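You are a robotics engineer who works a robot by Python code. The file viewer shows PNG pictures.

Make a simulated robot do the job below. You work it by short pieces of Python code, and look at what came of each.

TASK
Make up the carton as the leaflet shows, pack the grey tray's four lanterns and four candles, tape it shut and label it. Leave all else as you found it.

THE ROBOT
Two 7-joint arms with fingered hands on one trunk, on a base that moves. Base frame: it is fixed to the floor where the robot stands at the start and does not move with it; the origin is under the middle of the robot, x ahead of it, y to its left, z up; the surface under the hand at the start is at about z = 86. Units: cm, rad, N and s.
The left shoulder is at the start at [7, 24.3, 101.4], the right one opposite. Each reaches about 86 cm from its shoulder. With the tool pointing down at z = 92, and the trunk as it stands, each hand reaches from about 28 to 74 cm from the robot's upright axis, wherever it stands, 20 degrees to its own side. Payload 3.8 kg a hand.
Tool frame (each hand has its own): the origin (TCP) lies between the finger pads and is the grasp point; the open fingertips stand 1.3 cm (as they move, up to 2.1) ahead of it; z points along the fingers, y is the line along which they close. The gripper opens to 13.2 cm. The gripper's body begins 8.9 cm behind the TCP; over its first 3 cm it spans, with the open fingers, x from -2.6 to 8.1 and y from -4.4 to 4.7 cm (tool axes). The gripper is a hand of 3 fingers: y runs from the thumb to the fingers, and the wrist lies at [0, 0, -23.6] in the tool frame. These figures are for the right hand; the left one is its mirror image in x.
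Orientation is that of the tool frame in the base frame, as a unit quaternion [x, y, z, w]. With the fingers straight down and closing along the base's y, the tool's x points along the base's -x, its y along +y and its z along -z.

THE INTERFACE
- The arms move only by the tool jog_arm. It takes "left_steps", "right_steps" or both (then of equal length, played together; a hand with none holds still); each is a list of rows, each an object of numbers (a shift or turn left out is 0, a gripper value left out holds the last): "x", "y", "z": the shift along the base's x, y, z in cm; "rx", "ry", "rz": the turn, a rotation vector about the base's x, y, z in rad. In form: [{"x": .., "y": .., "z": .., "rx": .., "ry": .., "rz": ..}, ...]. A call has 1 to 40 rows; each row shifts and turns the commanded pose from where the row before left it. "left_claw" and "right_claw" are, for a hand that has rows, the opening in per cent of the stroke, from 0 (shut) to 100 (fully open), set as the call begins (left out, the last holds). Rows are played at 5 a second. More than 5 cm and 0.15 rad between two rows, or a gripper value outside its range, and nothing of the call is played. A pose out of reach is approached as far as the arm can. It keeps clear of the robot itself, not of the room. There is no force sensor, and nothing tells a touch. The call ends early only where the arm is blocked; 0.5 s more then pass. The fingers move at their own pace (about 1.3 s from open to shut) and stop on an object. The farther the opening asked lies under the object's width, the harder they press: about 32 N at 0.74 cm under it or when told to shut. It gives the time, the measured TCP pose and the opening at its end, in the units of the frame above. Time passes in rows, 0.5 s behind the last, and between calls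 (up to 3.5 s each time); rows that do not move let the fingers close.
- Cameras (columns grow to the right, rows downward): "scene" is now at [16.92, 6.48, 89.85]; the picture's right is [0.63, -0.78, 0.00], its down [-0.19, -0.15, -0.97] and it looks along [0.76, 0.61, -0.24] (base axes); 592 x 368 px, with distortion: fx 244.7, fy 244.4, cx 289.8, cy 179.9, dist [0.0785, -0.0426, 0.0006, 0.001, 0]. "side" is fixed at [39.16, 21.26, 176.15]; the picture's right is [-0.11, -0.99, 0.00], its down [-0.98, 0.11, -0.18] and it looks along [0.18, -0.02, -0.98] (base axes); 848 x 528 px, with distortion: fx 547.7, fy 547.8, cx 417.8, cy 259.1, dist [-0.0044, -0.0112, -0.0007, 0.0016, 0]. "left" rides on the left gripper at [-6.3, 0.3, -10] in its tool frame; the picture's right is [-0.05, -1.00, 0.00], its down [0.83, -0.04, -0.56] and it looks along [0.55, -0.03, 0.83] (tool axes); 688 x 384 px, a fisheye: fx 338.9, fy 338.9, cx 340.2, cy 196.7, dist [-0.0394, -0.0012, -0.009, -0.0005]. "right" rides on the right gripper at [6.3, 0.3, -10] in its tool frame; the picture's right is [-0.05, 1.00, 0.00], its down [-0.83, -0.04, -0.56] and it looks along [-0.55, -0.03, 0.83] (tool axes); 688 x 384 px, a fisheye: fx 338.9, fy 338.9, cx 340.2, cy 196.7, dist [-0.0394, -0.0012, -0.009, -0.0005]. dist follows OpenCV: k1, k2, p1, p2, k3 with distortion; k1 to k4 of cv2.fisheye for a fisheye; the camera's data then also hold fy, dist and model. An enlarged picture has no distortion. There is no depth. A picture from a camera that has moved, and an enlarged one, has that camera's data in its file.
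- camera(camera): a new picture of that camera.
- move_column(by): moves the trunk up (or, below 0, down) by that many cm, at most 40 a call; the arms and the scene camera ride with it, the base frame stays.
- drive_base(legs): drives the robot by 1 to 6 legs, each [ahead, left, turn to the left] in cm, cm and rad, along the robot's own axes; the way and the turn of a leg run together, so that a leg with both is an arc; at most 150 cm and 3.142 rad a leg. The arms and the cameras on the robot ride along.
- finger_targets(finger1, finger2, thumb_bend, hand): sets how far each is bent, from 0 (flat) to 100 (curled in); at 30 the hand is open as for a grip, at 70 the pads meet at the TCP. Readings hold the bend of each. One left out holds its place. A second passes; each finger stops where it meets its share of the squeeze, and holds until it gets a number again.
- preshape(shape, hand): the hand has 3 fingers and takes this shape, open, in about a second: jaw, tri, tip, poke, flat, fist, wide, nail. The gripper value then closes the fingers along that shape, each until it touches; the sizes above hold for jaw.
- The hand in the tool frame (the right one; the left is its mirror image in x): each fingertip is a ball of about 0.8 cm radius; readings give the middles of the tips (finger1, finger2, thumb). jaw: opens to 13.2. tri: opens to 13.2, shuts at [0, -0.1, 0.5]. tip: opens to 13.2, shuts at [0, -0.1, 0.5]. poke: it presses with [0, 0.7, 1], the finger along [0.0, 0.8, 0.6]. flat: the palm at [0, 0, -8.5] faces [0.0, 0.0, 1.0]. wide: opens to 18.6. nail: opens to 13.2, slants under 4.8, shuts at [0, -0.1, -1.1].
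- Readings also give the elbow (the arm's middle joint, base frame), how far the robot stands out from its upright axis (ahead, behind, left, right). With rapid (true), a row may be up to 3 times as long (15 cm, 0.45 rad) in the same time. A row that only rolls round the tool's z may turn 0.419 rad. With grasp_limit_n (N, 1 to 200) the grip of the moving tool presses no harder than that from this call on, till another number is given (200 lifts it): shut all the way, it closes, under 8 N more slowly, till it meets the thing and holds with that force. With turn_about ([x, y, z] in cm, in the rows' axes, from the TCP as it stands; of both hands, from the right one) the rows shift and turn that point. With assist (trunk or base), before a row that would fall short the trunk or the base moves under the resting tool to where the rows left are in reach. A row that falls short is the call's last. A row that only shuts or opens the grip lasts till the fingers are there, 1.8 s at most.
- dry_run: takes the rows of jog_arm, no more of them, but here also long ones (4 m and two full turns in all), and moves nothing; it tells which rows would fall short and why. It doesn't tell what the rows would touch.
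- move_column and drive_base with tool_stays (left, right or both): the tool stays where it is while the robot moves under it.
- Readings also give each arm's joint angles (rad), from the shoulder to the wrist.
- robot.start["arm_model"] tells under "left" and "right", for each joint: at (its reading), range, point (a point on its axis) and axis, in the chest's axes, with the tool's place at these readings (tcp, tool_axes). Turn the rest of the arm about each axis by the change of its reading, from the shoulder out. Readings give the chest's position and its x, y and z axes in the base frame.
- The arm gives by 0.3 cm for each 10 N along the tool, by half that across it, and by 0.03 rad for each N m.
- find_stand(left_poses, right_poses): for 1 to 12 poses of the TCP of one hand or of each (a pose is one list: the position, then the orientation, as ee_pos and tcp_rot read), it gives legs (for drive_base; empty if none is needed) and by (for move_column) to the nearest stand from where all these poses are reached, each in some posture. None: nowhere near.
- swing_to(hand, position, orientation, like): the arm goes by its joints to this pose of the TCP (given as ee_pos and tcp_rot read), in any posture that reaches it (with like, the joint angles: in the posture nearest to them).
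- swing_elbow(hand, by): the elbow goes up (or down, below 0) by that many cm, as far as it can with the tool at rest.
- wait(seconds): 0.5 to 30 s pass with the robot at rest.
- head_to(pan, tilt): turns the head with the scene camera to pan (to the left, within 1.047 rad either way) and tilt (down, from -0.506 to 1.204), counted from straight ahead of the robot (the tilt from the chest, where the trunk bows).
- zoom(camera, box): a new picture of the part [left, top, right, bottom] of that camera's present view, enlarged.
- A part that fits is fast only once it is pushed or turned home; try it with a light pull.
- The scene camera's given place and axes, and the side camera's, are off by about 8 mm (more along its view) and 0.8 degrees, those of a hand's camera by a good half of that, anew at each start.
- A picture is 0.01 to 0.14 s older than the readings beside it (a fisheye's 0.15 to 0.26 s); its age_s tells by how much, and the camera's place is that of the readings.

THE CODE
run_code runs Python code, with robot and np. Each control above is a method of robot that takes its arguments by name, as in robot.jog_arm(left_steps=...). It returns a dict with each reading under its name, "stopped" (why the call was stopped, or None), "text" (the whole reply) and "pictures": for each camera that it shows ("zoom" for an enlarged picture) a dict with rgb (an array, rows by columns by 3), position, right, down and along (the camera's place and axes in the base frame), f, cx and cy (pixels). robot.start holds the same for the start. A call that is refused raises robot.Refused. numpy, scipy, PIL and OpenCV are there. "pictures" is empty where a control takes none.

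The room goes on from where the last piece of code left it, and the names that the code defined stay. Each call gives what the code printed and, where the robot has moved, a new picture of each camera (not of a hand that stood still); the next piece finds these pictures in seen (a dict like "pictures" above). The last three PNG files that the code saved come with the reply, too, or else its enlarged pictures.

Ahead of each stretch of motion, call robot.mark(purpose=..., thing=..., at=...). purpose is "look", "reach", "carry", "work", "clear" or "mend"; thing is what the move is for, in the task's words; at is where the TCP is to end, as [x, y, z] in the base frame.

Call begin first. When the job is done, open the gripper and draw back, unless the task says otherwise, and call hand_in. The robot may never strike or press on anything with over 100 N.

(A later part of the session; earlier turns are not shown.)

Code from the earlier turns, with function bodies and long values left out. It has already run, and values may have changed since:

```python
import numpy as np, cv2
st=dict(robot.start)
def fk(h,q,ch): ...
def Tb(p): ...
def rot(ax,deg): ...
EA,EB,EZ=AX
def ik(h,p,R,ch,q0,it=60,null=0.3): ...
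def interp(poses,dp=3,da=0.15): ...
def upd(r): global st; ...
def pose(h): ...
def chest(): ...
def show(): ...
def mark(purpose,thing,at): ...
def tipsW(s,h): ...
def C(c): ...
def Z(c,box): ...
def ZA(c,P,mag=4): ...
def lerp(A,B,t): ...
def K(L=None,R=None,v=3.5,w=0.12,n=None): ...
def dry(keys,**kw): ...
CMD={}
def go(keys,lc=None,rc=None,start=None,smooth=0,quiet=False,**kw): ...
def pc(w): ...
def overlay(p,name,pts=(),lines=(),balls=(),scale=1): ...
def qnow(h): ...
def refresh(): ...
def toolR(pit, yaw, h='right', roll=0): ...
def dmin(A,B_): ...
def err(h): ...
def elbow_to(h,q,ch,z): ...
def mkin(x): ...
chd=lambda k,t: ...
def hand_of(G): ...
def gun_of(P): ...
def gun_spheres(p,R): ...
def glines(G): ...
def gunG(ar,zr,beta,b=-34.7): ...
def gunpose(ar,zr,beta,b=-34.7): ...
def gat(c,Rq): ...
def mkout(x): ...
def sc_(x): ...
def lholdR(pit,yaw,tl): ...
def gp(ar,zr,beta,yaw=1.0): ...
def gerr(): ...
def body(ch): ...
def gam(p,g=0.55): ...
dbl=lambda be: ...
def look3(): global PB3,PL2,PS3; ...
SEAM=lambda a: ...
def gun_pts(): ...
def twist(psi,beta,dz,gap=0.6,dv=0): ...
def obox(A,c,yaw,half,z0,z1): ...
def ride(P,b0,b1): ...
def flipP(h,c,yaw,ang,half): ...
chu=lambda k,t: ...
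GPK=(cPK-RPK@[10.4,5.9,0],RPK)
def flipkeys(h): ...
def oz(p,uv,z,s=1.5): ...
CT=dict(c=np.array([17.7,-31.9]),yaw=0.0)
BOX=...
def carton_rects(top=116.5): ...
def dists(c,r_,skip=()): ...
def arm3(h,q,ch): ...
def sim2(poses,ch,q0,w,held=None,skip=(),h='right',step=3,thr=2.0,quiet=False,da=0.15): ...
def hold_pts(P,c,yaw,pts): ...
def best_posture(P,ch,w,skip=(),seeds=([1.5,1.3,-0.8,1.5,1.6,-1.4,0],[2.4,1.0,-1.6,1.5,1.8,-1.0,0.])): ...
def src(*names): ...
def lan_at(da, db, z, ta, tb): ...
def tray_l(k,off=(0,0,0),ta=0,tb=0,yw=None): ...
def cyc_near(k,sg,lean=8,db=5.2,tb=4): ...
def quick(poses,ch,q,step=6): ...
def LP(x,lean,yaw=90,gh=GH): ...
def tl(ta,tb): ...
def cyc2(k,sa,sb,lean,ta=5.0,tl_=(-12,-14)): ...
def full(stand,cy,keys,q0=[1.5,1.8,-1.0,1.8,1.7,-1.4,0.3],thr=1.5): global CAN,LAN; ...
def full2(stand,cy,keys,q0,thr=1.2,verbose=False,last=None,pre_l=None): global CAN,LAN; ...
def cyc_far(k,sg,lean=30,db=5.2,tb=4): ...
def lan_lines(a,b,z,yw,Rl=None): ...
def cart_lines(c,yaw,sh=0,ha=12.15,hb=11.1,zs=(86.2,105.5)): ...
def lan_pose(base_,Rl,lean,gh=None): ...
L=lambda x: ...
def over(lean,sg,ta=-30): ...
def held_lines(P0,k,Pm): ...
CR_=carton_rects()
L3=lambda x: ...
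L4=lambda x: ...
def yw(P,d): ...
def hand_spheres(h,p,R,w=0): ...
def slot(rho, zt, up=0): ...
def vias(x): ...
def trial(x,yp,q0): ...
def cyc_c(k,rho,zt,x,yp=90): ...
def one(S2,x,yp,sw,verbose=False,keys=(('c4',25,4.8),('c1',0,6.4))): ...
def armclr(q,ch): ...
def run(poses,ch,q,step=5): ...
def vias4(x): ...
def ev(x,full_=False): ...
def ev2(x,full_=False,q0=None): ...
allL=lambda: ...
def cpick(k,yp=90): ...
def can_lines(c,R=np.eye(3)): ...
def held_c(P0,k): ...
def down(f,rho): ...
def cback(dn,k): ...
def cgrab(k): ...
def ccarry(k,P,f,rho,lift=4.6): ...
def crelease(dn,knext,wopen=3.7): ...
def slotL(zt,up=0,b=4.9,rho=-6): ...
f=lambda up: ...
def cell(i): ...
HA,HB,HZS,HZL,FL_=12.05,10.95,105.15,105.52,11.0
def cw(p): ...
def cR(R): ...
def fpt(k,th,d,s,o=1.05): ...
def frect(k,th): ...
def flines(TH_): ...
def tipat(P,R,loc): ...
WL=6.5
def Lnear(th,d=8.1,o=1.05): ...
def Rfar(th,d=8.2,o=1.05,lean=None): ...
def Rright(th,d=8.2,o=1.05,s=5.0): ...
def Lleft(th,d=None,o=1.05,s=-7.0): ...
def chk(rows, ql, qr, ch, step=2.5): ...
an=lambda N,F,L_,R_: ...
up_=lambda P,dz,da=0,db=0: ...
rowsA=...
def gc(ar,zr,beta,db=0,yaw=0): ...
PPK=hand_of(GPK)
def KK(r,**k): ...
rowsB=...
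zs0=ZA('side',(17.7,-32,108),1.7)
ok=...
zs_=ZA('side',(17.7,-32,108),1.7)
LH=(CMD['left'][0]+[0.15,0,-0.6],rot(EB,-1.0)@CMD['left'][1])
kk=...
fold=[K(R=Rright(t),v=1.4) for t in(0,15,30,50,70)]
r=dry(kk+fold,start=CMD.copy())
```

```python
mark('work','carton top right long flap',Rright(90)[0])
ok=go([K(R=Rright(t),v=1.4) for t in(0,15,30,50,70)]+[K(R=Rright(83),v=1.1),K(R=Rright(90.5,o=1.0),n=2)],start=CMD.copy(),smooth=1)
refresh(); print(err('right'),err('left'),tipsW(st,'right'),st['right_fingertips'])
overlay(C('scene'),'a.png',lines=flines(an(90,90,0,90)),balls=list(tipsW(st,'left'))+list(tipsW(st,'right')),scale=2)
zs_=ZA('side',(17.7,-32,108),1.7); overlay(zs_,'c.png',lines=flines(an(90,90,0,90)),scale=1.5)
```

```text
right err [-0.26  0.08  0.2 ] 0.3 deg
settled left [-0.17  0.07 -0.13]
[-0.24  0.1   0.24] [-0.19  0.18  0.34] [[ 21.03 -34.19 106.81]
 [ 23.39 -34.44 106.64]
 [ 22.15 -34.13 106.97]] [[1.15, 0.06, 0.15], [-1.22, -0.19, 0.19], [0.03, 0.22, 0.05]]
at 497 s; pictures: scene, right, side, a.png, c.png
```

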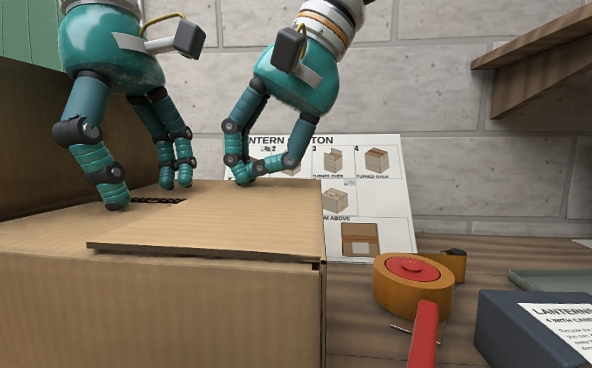

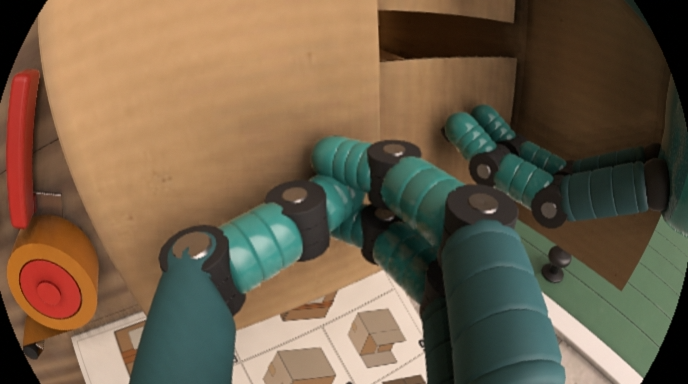

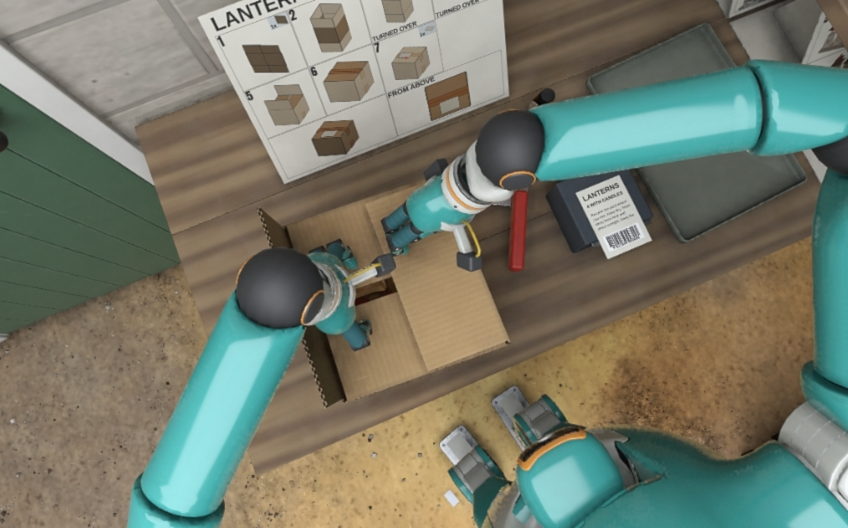

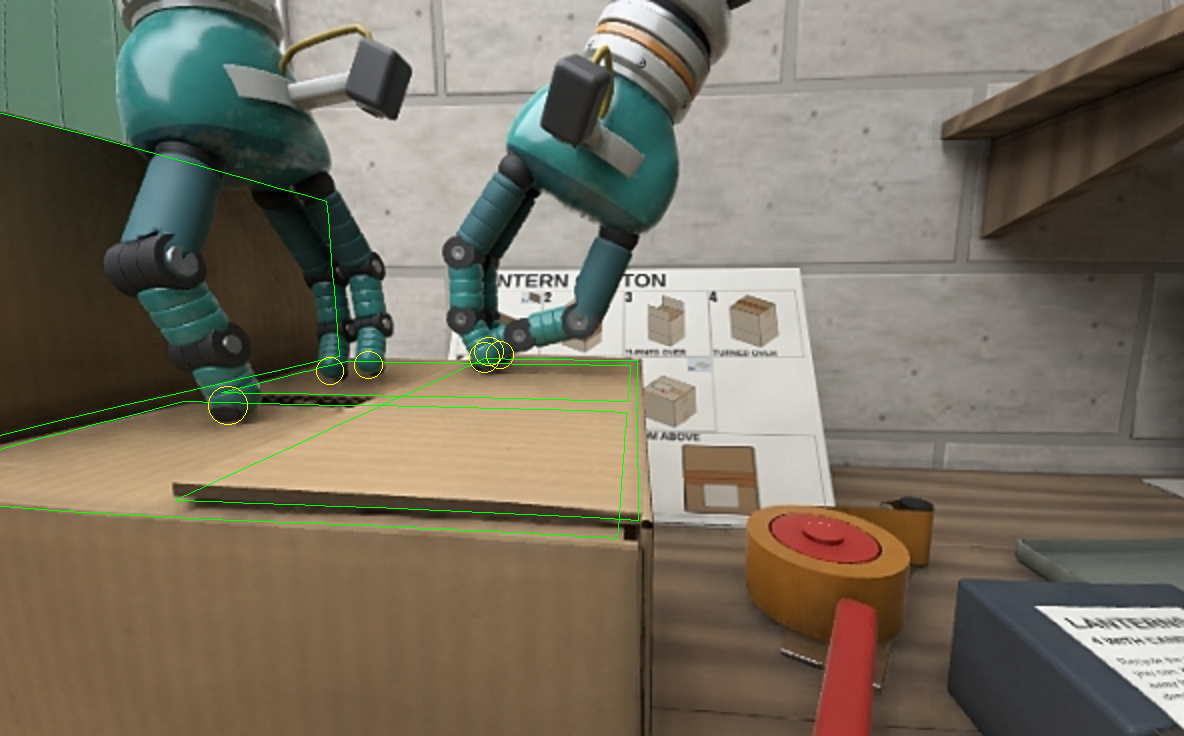

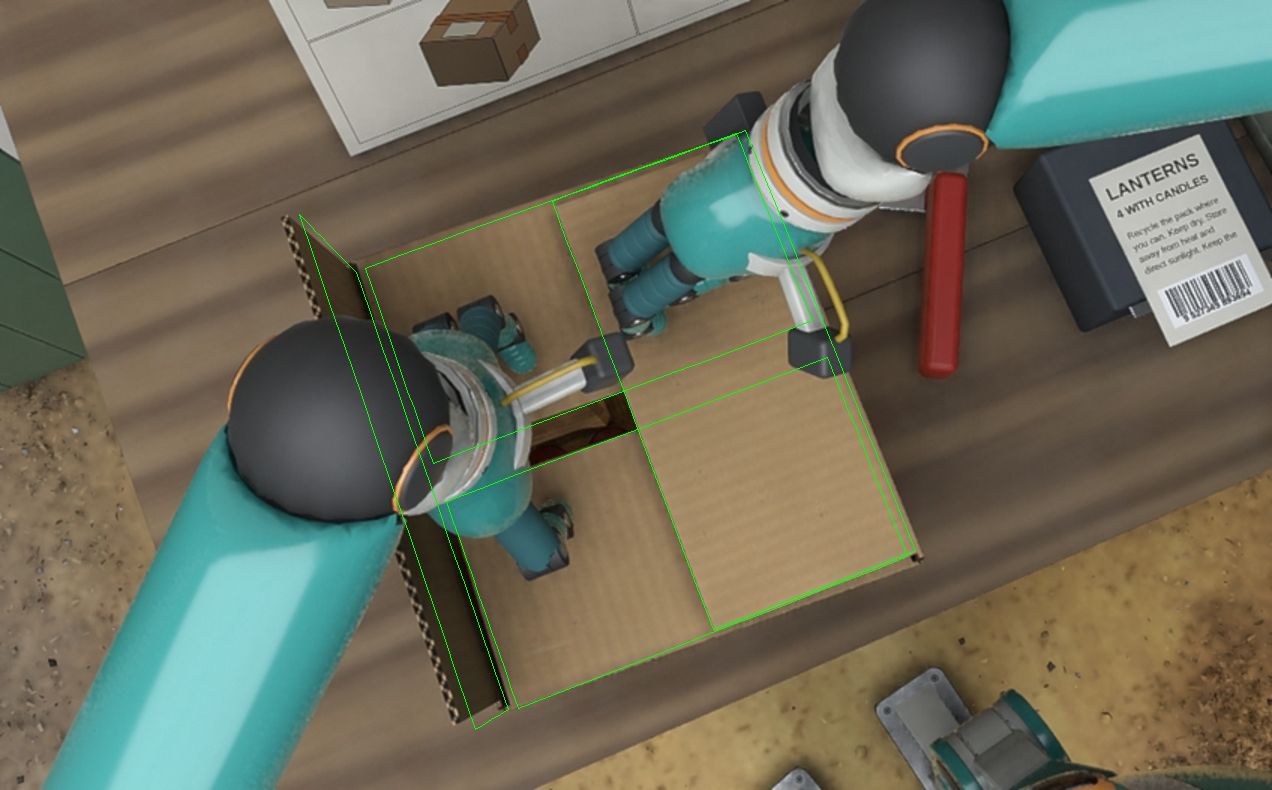

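```python
WH=7.0; TYH=WH/2+0.8; tips_=np.array([[-1.2,TYH,0.5],[1.2,TYH,0.5],[0.03,-TYH-0.1,0.42]])
RLh=cR(lholdR(60,-12,tips_)); T_=tips_@RLh.T; lowf=0 if T_[0,2]<T_[1,2] else 1; print(T_,lowf)
hw=(rot(EZ,-CT['yaw'])@(T_[lowf]-T_[2]))[1]/2; print(hw)
def Lleft(th,o=1.0,s=-7.3):
    d=np.interp(th,[0,90],[7.4,HB-hw]); return tipat(fpt('L',th,d,s,o),RLh,tips_[lowf])
RH=up_(CMD['right'],-0.25); LH=CMD['left']
rowsD=[(LH,RH,WL,0,an(90,90,-3,90)),(up_(LH,3.0,-0.1,-0.2),RH,WH,0,an(90,90,-3,90)),((LH[0]+[-4,-0.8,13.3],lerp(LH,Lleft(0),0.3)[1]),RH,WH,0,an(90,90,-3,90)),(up_(Lleft(-13),6.3),RH,WH,0,an(90,90,-3,90)),(Lleft(-13),RH,WH,0,an(90,90,-3,90))]+[(Lleft(t),RH,WH,0,an(90,90,t,90)) for t in(-2,15,30,50,70,90)]
ql,qr=chk(rowsD,qnow('left'),qnow('right'),chest()); print(ql.round(2),qr.round(2))
kk=[K(L=rowsD[1][0],R=RH,n=2),K(L=rowsD[2][0],v=3.5,w=0.14),K(L=rowsD[3][0],v=3,w=0.14),K(L=rowsD[4][0],v=2.2)]
r=dry(kk,start=CMD.copy())
if 'every row is in reach' in r['text']:
    mark('reach','carton top left long flap',Lleft(-13)[0])
    go(kk[:1],start=CMD.copy()); go(kk[1:],start=CMD.copy(),lc=pc(WH),smooth=1); refresh(); print(tipsW(st,'left'),err('right'))
    overlay(C('scene'),'a.png',lines=flines(an(90,90,-3,90)),balls=list(tipsW(st,'left'))+list(tipsW(st,'right')),scale=2)
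```

```text
[[ 2.72  3.54  0.48]
 [ 0.8   4.36 -0.7 ]
 [-1.37 -4.14 -0.71]] 1
4.275535229817945
[90, 90, -3, 90] m 0.31 0.72 e 0.0 {'lN': (1.0, 'tip'), 'lF': (0.9, 'tip'), 'rF': (0.1, 'tip'), 'rR': (-0.2, 'tip')}
[90, 90, -3, 90] m 0.31 0.72 e 0.0 {'rF': (0.1, 'tip'), 'rR': (-0.2, 'tip')}
[90, 90, -3, 90] m 0.33 0.72 e 0.0 {'rF': (0.1, 'tip'), 'rR': (-0.2, 'tip')}
[90, 90, -3, 90] m 0.21 0.72 e 0.0 {'lL': (0.5, 'tip'), 'rF': (0.1, 'tip'), 'rR': (-0.2, 'tip')}
[90, 90, -2, 90] m 0.21 0.72 e 0.0 {'lL': (-0.7, 'tip'), 'rF': (0.1, 'tip'), 'rR': (-0.2, 'tip')}
[90, 90, 15, 90] m 0.21 0.72 e 0.0 {'lL': (-0.3, 'tip'), 'rF': (0.1, 'tip'), 'rR': (-0.2, 'tip')}
[90, 90, 30, 90] m 0.21 0.72 e 0.0 {'lL': (0.1, 'tip'), 'rF': (0.1, 'tip'), 'rR': (-0.2, 'tip')}
[90, 90, 50, 90] m 0.20 0.72 e 0.0 {'lL': (0.1, 'tip'), 'rF': (0.1, 'tip'), 'rR': (-0.2, 'tip')}
[90, 90, 70, 90] m 0.18 0.72 e 0.0 {'lL': (0.1, 'tip'), 'rF': (0.1, 'tip'), 'rR': (-0.2, 'tip')}
[90, 90, 90, 90] m 0.16 0.72 e 0.0 {'lN': (0.5, 'tip'), 'lL': (0.2, 'tip'), 'lR': (0.1, 'tip'), 'rF': (0.1, 'tip'), 'rR': (-0.2, 'tip')}
[ 1.68  0.95 -1.11  2.35  1.33 -1.46  2.74] [ 1.99  0.98 -1.72  1.71  2.14 -0.82 -0.35]
16 rows: every row is in reach
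left fingertips at the last pose, as now bent (base frame): [[40.6, 33.6, 113.7], [38.5, 34.0, 112.6], [38.8, 25.6, 112.7]]
right fingertips at the last pose, as now bent (base frame): [[53.4, 21.3, 106.3], [55.7, 21.6, 106.2], [54.5, 21.6, 106.5]]
left err [-0.14  0.27  0.05] 0.4 deg
right err [-0.2   0.1   0.21] 0.3 deg
left err [-0.1   0.26  0.04] 0.4 deg
settled right [-0.03 -0.05  0.13]
[[ 12.34 -18.21 113.77]
 [ 10.37 -17.43 112.48]
 [  8.27 -25.88 112.6 ]] [-0.19  0.02  0.31]
at 504 s; pictures: scene, left, side, a.png
```

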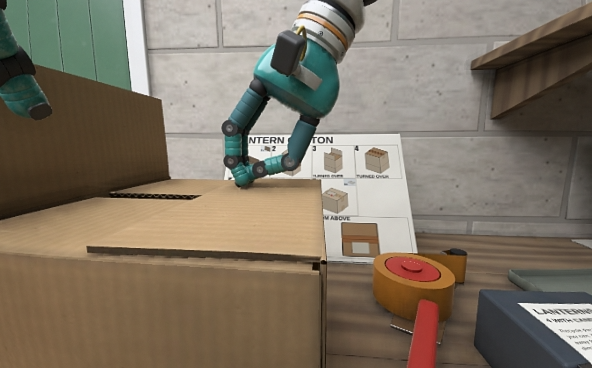

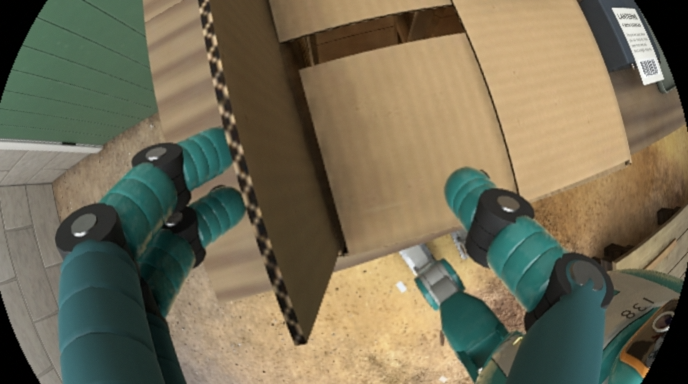

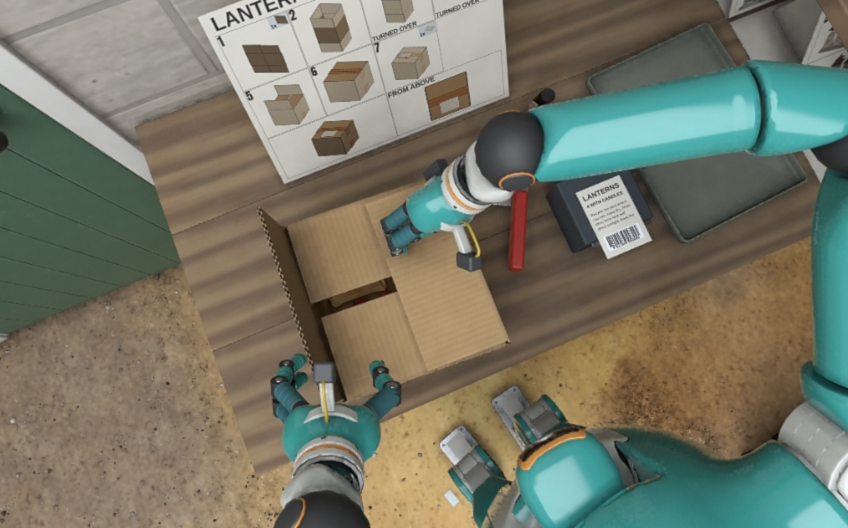

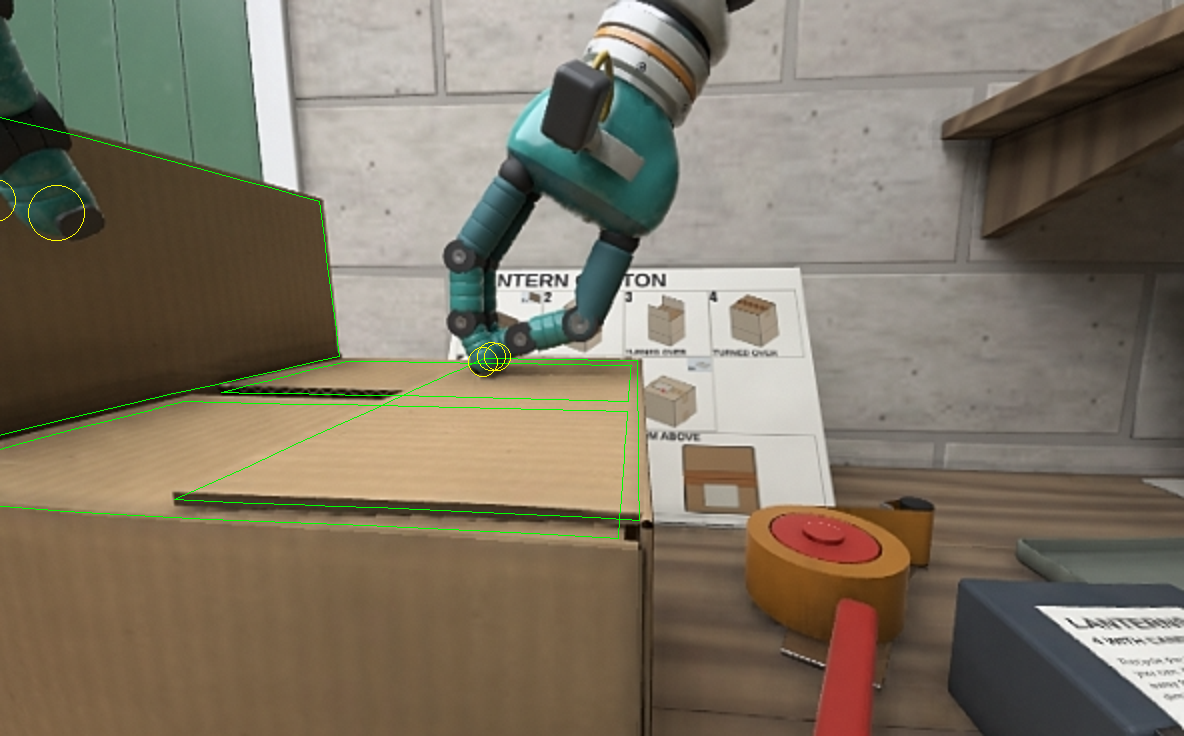

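```python
LHOLD=Lleft(90,o=0.55,s=-6.6)
mark('work','carton top left long flap',LHOLD[0])
ok=go([K(L=Lleft(t,s=s_),v=1.4) for t,s_ in((-3,-6.9),(15,-6.6),(30,-6.6),(50,-6.6),(70,-6.6))]+[K(L=Lleft(83,s=-6.6),v=1.0),K(L=LHOLD,n=3)],start=CMD.copy(),smooth=1)
refresh(); print(err('right'),err('left'),tipsW(st,'left'),st['left_fingertips'])
overlay(C('scene'),'a.png',lines=flines(an(90,90,90,90)),balls=list(tipsW(st,'left'))+list(tipsW(st,'right')),scale=2)
zs_=ZA('side',(17.7,-32,108),1.7); overlay(zs_,'c.png',lines=flines(dict(L=90,R=90)),scale=1.5)
```

```text
left err [-0.05  0.08  0.48] 0.7 deg
settled right [-0.03 -0.05  0.13]
[-0.2   0.08  0.28] [-0.16  0.09  0.55] [[ 12.64 -27.83 107.83]
 [ 10.73 -27.25 106.63]
 [  8.65 -35.41 106.65]] [[-1.15, 4.22, 0.47], [1.17, 4.0, 0.49], [0.03, -4.35, 0.38]]
at 508 s; pictures: scene, left, side, a.png, c.png
```

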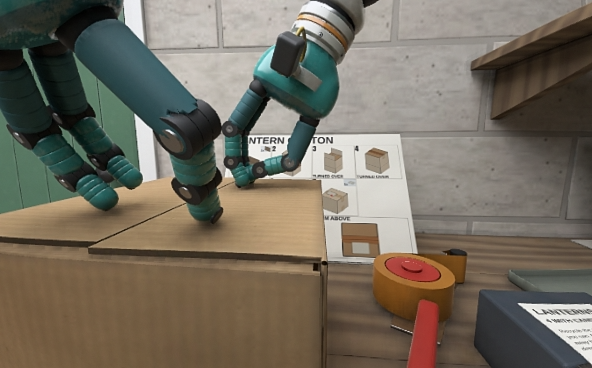

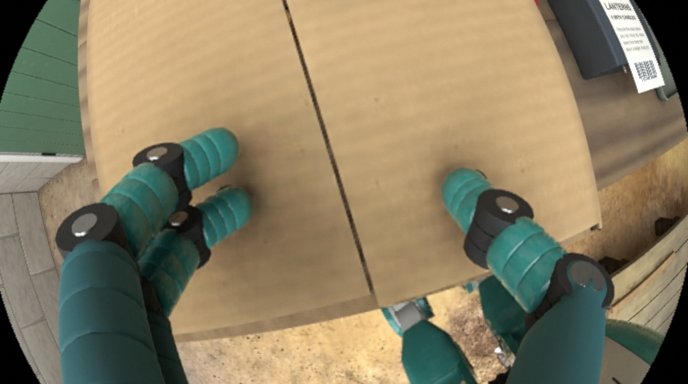

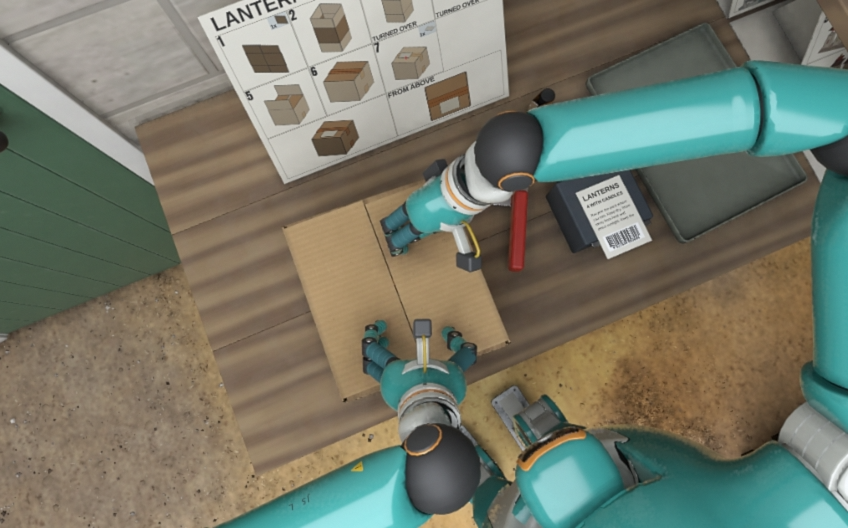

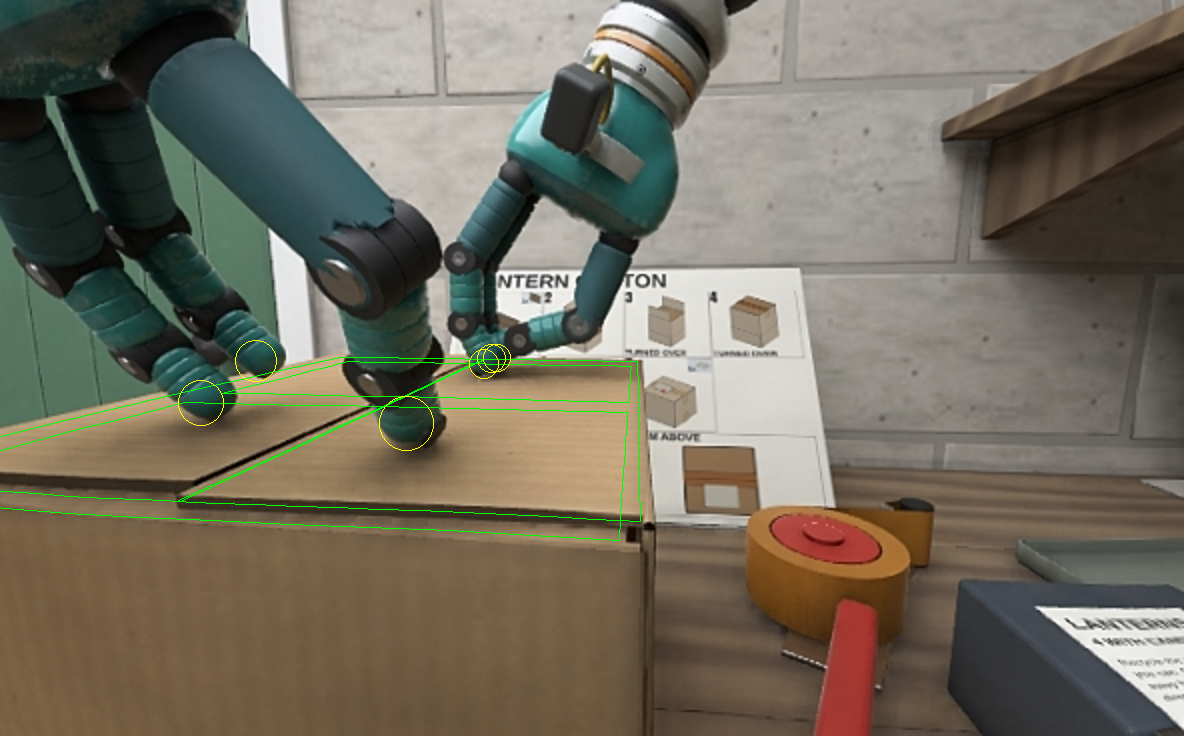

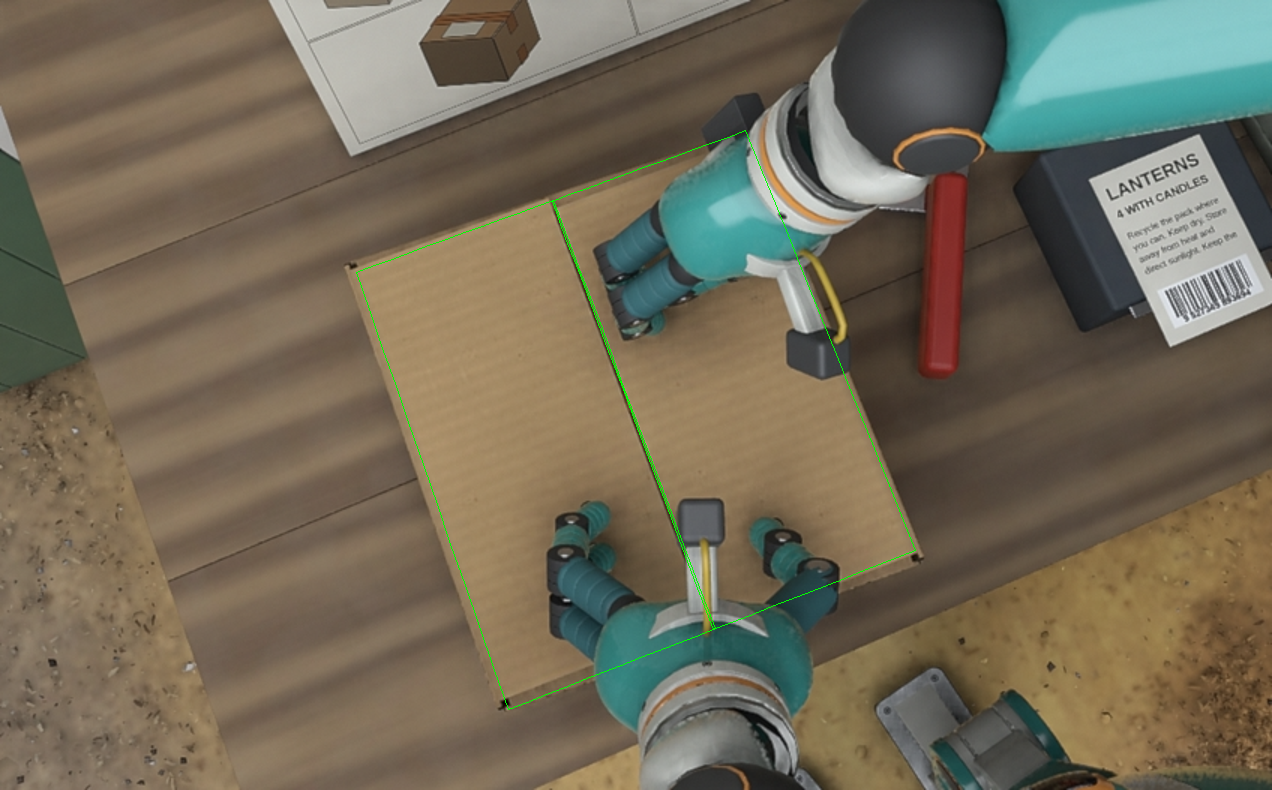

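```python
LHOLD=(CMD['left'][0]+[0,0.1,-0.45],cR(rot(EA,-1.0))@rot(EZ,-CT['yaw'])@CMD['left'][1])
RH=CMD['right']; pre=(PPK[0]-PPK[1][:,2]*5.5,PPK[1])
p1=up_(RH,4,0,-2); p2=(np.array([27,-52,106.]),lerp(RH,PPK,0.6)[1])
BOX['carton']=((5,-43.2,86),(30.1,-20,105.8)); CRs=CR_; CR_={}; LAN={}; CAN={}
q,t,m,e=sim2([p1,p2,pre,PPK],chest(),qnow('right'),13.2,skip=('gun','bench'),thr=3)
mark('work','carton top long flaps',LHOLD[0]); go([K(L=LHOLD,n=2)],start=CMD.copy())
mark('reach','tape gun',PPK[0])
go([K(R=p1,v=2.2)],start=CMD.copy())
go([K(R=p2,v=3.5),K(R=pre,v=3)],rc=100,start=CMD.copy(),smooth=1)
refresh(); show(); print(err('left'),tipsW(st,'left'),st['left_fingertips'])
overlay(C('right'),'b.png',lines=glines(GPK),scale=2)
overlay(Z('scene',[0,150,330,300]),'a.png',lines=flines(dict(L=90,R=90)),scale=2)
```

```text
r [ 27. -52. 106.] q [ 2.11  1.27 -1.9   1.88  1.87 -1.01 -0.39] err 0.0 marg 0.63 elb [  7. -82. 135.] {'carton': (0.9, 'tip')}
r [ 30.6 -57.   94.7] q [ 1.97  1.16 -2.08  1.89  1.42 -0.9  -0.14] err 0.0 marg 0.48 elb [ 10. -79. 132.] {'carton': (1.5, 'tip')}
r [ 32.6 -57.   89.6] q [ 1.86  1.07 -2.1   1.78  1.36 -0.81 -0.13] err 0.0 marg 0.47 elb [ 11. -78. 129.] {'shelf': (1.8, 'elbow')}
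left err [ 0.03 -0.04  0.86] 0.9 deg
right err [-0.23  0.    0.11] 0.5 deg
right err [-0.15  0.04 -0.19] 0.5 deg
settled right [-0.12 -0.19  0.04]
left [ 10.24 -31.5  107.09] z [ 0.5  -0.12 -0.86] y [0.35 0.93 0.07] w 6.51 q [ 1.66  0.94 -1.11  2.34  1.3  -1.45  2.73] elb [ -6.31   0.85 125.55]
right [ 30.36 -57.14  94.53] z [ 0.35 -0.   -0.94] y [ 0.01  1.   -0.  ] w 13.07 q [ 1.97  1.15 -2.08  1.88  1.42 -0.9  -0.13] elb [  9.76 -79.2  131.99]
base [-25.76 -44.53  14.5 ] trunk [-48.2, -0.1] t 513.0
[ 0.07 -0.18  0.77] [[ 12.92 -28.   107.51]
 [ 10.98 -27.31 106.37]
 [  9.14 -35.28 106.48]] [[-1.17, 4.23, 0.55], [1.18, 4.12, 0.47], [-0.08, -3.96, 0.44]]
at 513 s; pictures: scene, right, side, b.png, a.png
```

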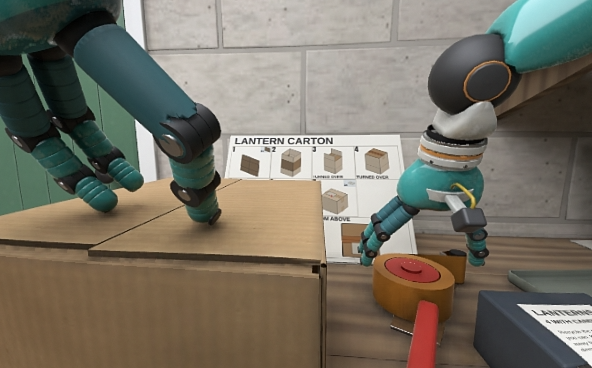

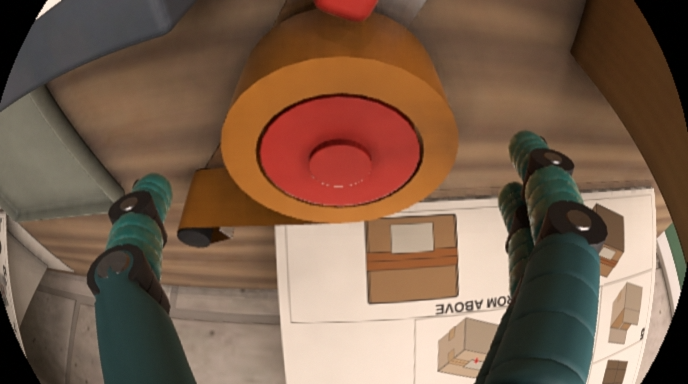

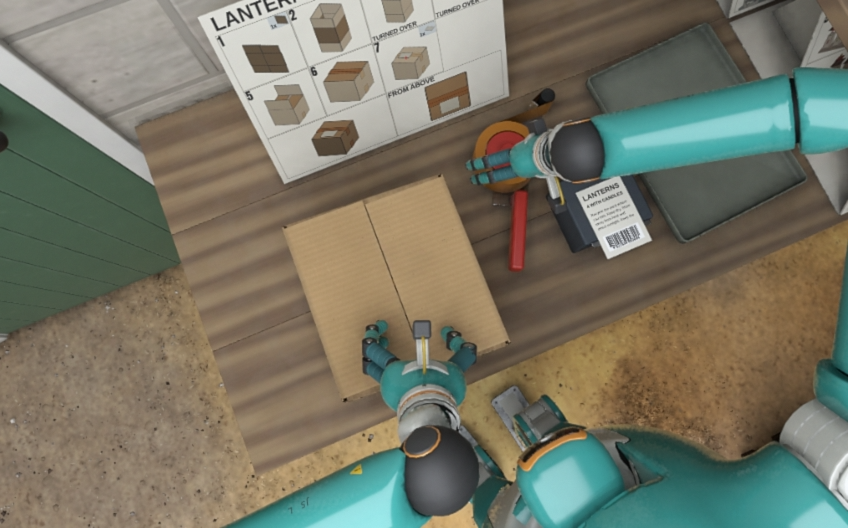

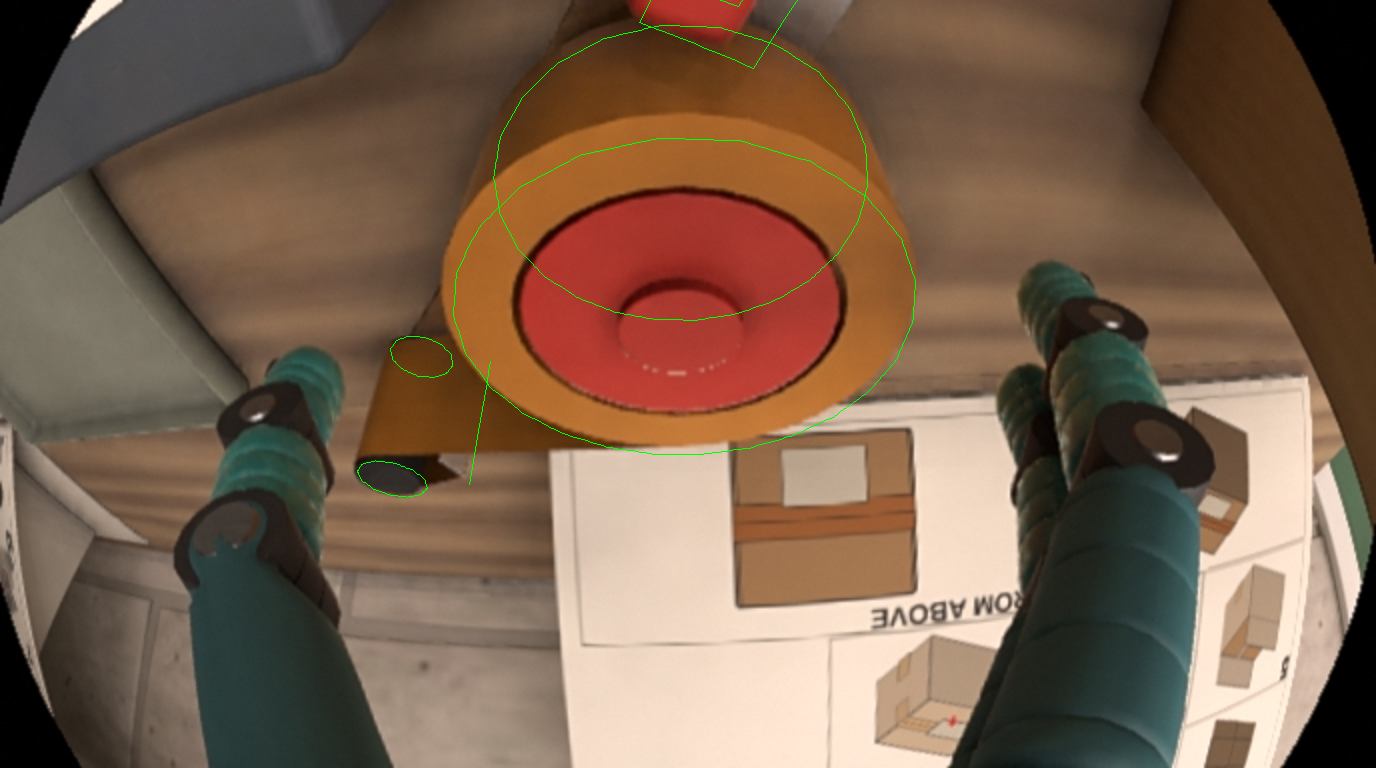

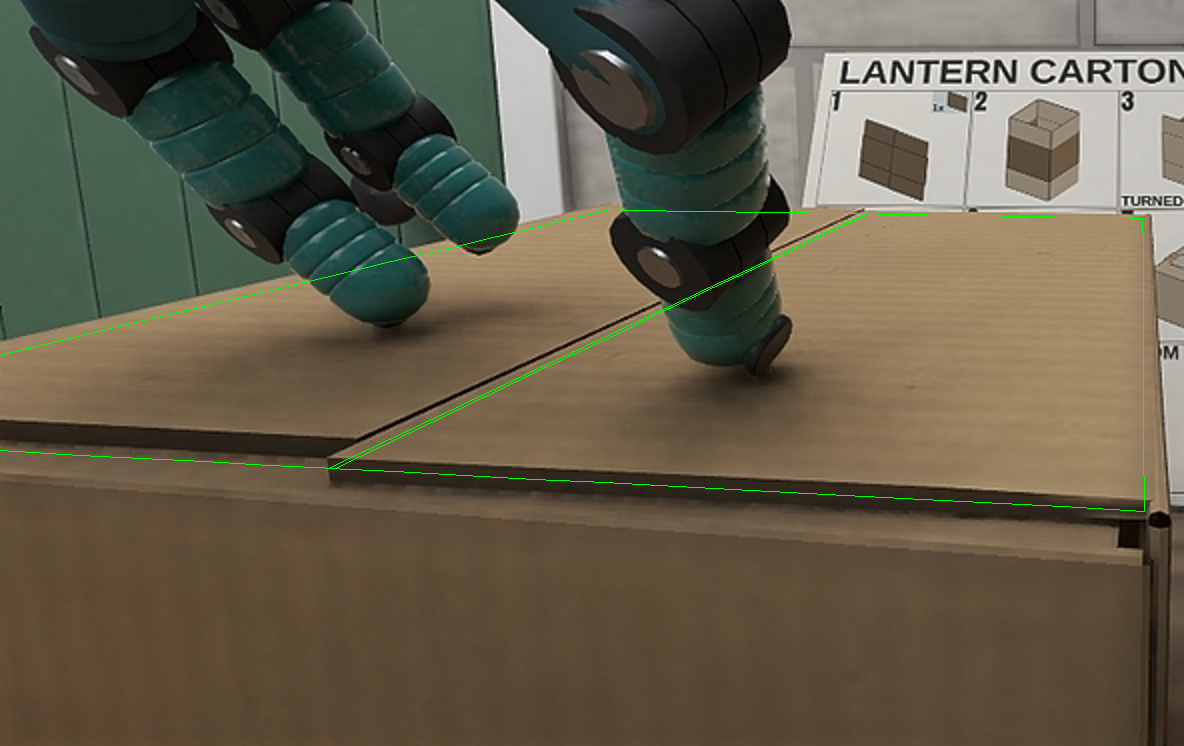

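```python
def gsim(poses,ch,q,skip=(),step=2.5,thr=2.5,left=None,quiet=False):
    tot=9
    for A,B_ in zip(poses[:-1],poses[1:]):
        w={}; mm=9; me=0
        for p,R in interp([A,B_],dp=step,da=0.12)[1:]:
            q,e,m=ik('right',p,R,ch,q,it=5,null=0); mm=min(mm,m); me=max(me,e)
            S=hand_spheres('right',p,R,9.7)+arm3('right',q,ch)+gun_spheres(p,R); c=np.array([x[0] for x in S]); r_=np.array([x[1] for x in S])
            o={k:(round(float(d.min()),1),S[d.argmin()][2]) for k,d in dists(c,r_,('gun',)+tuple(skip)).items()}
            o['body']=dmin(hand_spheres('right',p,R,9.7)+gun_spheres(p,R),body(ch))
            if left is not None: o['left']=dmin(S,left)
            for k,v in o.items():
                if v[0]<thr and(k not in w or v[0]<w[k][0]): w[k]=v
        if not quiet: print(np.round(B_[0],1),q.round(2),'m %.2f e %.1f'%(mm,me),fk('right',q,ch)[2][3].round(),w)
    return q
LS=lambda:hand_spheres('left',*pose('left'),7)+arm3('left',qnow('left'),chest())
Pf=gc(15.8,101.5,105)
carry=[PPK,up_(PPK,7.5),(np.array([35.5,-53,108.]),lerp(PPK,Pf,0.35)[1]),(np.array([39.5,-44,112.]),lerp(PPK,Pf,0.8)[1]),Pf]
tape=[Pf,gc(13.2,100,105),gc(13.2,105.7,102),gc(12,106.8,92),gc(1,106.8,90)]
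q=gsim([pose('right'),PPK],chest(),qnow('right'),skip=('bench',)); q=gsim(carry,chest(),q,left=LS()); q=gsim(tape,chest(),q,left=LS())
```

```text
[ 32.6 -57.   89.6] [ 1.85  1.07 -2.09  1.77  1.36 -0.81 -0.13] m 0.48 e 0.0 [ 11. -78. 129.] {'block': (1.1, 'plate'), 'shelf': (1.9, 'elbow')}
[ 32.6 -57.   97.1] [ 1.99  1.15 -2.05  1.8   1.52 -0.92 -0.26] m 0.49 e 0.0 [  9. -79. 133.] {'shelf': (2.3, 'elbow'), 'block': (2.2, 'plate'), 'bench': (2.4, 'plate')}
[ 35.5 -53.  108. ] [ 1.94  1.16 -1.8   1.33  2.26 -1.15 -0.47] m 0.56 e 0.0 [ 10. -79. 132.] {'shelf': (1.6, 'fore'), 'carton': (2.1, 'handle')}
[ 39.5 -44.  112. ] [ 1.72  1.02 -1.6   0.99  2.79 -1.08 -0.21] m 0.07 e 0.0 [ 12. -76. 127.] {'shelf': (1.2, 'fore')}
[ 41.7 -32.4 110. ] [ 1.57  0.79 -1.41  0.9   2.86 -0.8  -0.02] m 0.00 e 0.0 [ 14. -71. 121.] {'shelf': (2.1, 'elbow'), 'carton': (1.6, 'roller')}
[ 39.1 -32.3 108.5] [ 1.54  0.87 -1.41  1.1   2.85 -0.68 -0.01] m 0.00 e 0.0 [ 14. -73. 121.] {'carton': (-0.8, 'roller')}
[ 38.6 -32.3 114.6] [ 1.65  0.93 -1.44  1.17  2.83 -0.67  0.06] m 0.02 e 0.0 [ 13. -74. 124.] {'carton': (-0.8, 'roller')}
[ 35.7 -32.3 117. ] [ 1.68  1.04 -1.45  1.41  2.76 -0.48  0.03] m 0.07 e 0.0 [ 12. -77. 126.] {'shelf': (1.5, 'elbow'), 'carton': (-0.9, 'roller')}
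[ 24.4 -32.  117.2] [ 1.88  1.21 -1.67  1.94  2.68 -0.11  0.2 ] m 0.12 e 0.0 [  9. -81. 131.] {'shelf': (1.5, 'elbow'), 'carton': (-0.3, 'roller')}
at 513 s; pictures: none, as the robot has not moved
```

```python
ch=chest(); qn=qnow('right'); z0=fk('right',qn,ch)[2][3][2]
for dz in(-8,-14,-20):
    qq=elbow_to('right',qn,ch,z0+dz); print('==',dz,qq.round(2),fk('right',qq,ch)[2][3].round())
    q=gsim([pose('right'),PPK],ch,qq,skip=('bench',)); q=gsim(carry,ch,q,left=LS(),skip=('bench',)); q=gsim(tape+[gc(-6,106.8,87)],ch,q,skip=('carton',))
```

```text
== -8 [ 1.56  1.21 -1.52  1.89  1.28 -1.21 -0.21] [ 10. -83. 124.]
[ 32.6 -57.   89.6] [ 1.48  1.14 -1.55  1.77  1.21 -1.11 -0.24] m 0.66 e 0.0 [ 11. -82. 122.] {'block': (1.1, 'plate')}
[ 32.6 -57.   97.1] [ 1.59  1.21 -1.5   1.81  1.35 -1.22 -0.31] m 0.70 e 0.0 [ 10. -83. 125.] {'block': (2.2, 'plate')}
[ 35.5 -53.  108. ] [ 1.65  1.15 -1.29  1.32  1.96 -1.34 -0.34] m 0.66 e 0.0 [ 11. -81. 127.] {'shelf': (0.2, 'fore'), 'carton': (2.1, 'handle')}
[ 39.5 -44.  112. ] [ 1.51  0.98 -1.12  0.99  2.39 -1.18 -0.03] m 0.48 e 0.0 [ 13. -77. 122.] {'shelf': (0.2, 'fore')}
[ 41.7 -32.4 110. ] [ 1.44  0.75 -1.07  0.9   2.48 -0.87  0.14] m 0.38 e 0.0 [ 14. -71. 117.] {'carton': (1.6, 'roller')}
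[ 39.1 -32.3 108.5] [ 1.39  0.82 -1.09  1.1   2.47 -0.75  0.19] m 0.39 e 0.0 [ 14. -74. 117.] {}
[ 38.6 -32.3 114.6] [ 1.48  0.88 -1.11  1.16  2.44 -0.75  0.28] m 0.41 e 0.0 [ 14. -74. 120.] {}
[ 35.7 -32.3 117. ] [ 1.5   0.99 -1.14  1.41  2.34 -0.57  0.3 ] m 0.47 e 0.0 [ 13. -77. 122.] {}
[ 24.4 -32.  117.2] [ 1.73  1.21 -1.48  1.94  2.11 -0.18  0.73] m 0.55 e 0.0 [ 10. -82. 128.] {'shelf': (2.4, 'fore')}
[ 16.8 -31.9 117.5] [ 2.33  1.17 -2.18  2.22  2.19  0.27  0.81] m 0.29 e 0.0 [  5. -79. 140.] {}
== -14 [ 1.27  1.16 -1.13  1.88  1.17 -1.41 -0.29] [ 10. -84. 118.]
[ 32.6 -57.   89.6] [ 1.21  1.1  -1.17  1.77  1.1  -1.31 -0.33] m 0.63 e 0.0 [ 10. -83. 116.] {'block': (1.1, 'plate')}
[ 32.6 -57.   97.1] [ 1.32  1.16 -1.11  1.8   1.22 -1.43 -0.37] m 0.58 e 0.0 [ 10. -83. 119.] {'block': (2.2, 'plate')}
[ 35.5 -53.  108. ] [ 1.44  1.07 -0.9   1.32  1.73 -1.53 -0.29] m 0.48 e 0.0 [ 12. -80. 122.] {'carton': (2.1, 'handle'), 'shelf': (2.1, 'fore')}
[ 39.5 -44.  112. ] [ 1.36  0.88 -0.72  0.98  2.05 -1.32  0.08] m 0.49 e 0.0 [ 13. -76. 118.] {}
[ 41.7 -32.4 110. ] [ 1.32  0.65 -0.7   0.89  2.08 -0.99  0.28] m 0.75 e 0.0 [ 14. -70. 114.] {'carton': (1.6, 'roller')}
[ 39.1 -32.3 108.5] [ 1.24  0.71 -0.71  1.09  2.05 -0.91  0.36] m 0.79 e 0.0 [ 13. -72. 112.] {}
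[ 38.6 -32.3 114.6] [ 1.32  0.76 -0.72  1.16  2.03 -0.91  0.45] m 0.82 e 0.0 [ 14. -73. 115.] {}
[ 35.7 -32.3 117. ] [ 1.29  0.86 -0.74  1.4   1.92 -0.78  0.51] m 0.88 e 0.0 [ 13. -76. 116.] {}
[ 24.4 -32.  117.2] [ 1.28  1.07 -0.85  1.93  1.61 -0.55  1.03] m 0.59 e 0.0 [ 11. -82. 118.] {}
[ 16.8 -31.9 117.5] [ 1.27  1.12 -0.85  2.22  1.2  -0.58  1.47] m 0.30 e 0.0 [ 10. -83. 118.] {}
== -20 [ 1.05  1.05 -0.8   1.88  1.05 -1.6  -0.38] [  9. -83. 112.]
[ 32.6 -57.   89.6] [ 1.    1.   -0.85  1.76  0.97 -1.49 -0.44] m 0.44 e 0.0 [  9. -83. 110.] {'block': (1.1, 'plate')}
[ 32.6 -57.   97.1] [ 1.11  1.04 -0.79  1.8   1.09 -1.62 -0.45] m 0.39 e 0.0 [ 10. -83. 114.] {'block': (2.2, 'plate')}
[ 35.5 -53.  108. ] [ 1.29  0.93 -0.56  1.31  1.5  -1.72 -0.29] m 0.28 e 0.0 [ 12. -78. 117.] {'carton': (2.1, 'handle')}
[ 39.5 -44.  112. ] [ 1.27  0.74 -0.35  0.97  1.72 -1.49  0.14] m 0.30 e 0.0 [ 13. -73. 114.] {}
[ 41.7 -32.4 110. ] [ 1.24  0.51 -0.32  0.89  1.7  -1.16  0.34] m 0.58 e 0.0 [ 13. -67. 110.] {'carton': (1.6, 'roller')}
[ 39.1 -32.3 108.5] [ 1.14  0.53 -0.33  1.09  1.68 -1.11  0.44] m 0.87 e 0.0 [ 12. -69. 108.] {}
[ 38.6 -32.3 114.6] [ 1.21  0.58 -0.33  1.15  1.66 -1.13  0.52] m 0.88 e 0.0 [ 13. -69. 110.] {}
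[ 35.7 -32.3 117. ] [ 1.16  0.63 -0.34  1.39  1.57 -1.06  0.57] m 0.92 e 0.0 [ 13. -72. 109.] {}
[ 24.4 -32.  117.2] [ 1.01  0.73 -0.37  1.91  1.37 -1.    0.97] m 0.60 e 0.0 [ 11. -76. 107.] {}
[ 16.8 -31.9 117.5] [ 0.97  0.74 -0.38  2.2   1.18 -1.03  1.22] m 0.31 e 0.0 [ 10. -77. 106.] {}
at 513 s; pictures: none, as the robot has not moved
```

```python
mark('reach','tape gun',PPK[0])
r=upd(robot.swing_elbow(hand='right',by=-17)); print(qnow('right').round(2),Tb(st['right_elbow']),r['stopped']); refresh()
pr=C('right'); overlay(pr,'a.png',lines=glines(GPK),scale=2)
zz=ZA('side',(30,-58,90),4); overlay(zz,'b.png',lines=glines(GPK),balls=tipsW(st,'right'),scale=1.5); print(err('left'),err('right'))
```

```text
[ 1.14  1.11 -0.93  1.89  1.11 -1.52 -0.34] [  9.43 -83.84 115.11] None
settled right [-0.12 -0.18  0.05]
[ 0.06 -0.18  0.77] [-0.28 -0.19 -0.11]
at 515 s; pictures: scene, side, a.png, b.png
```

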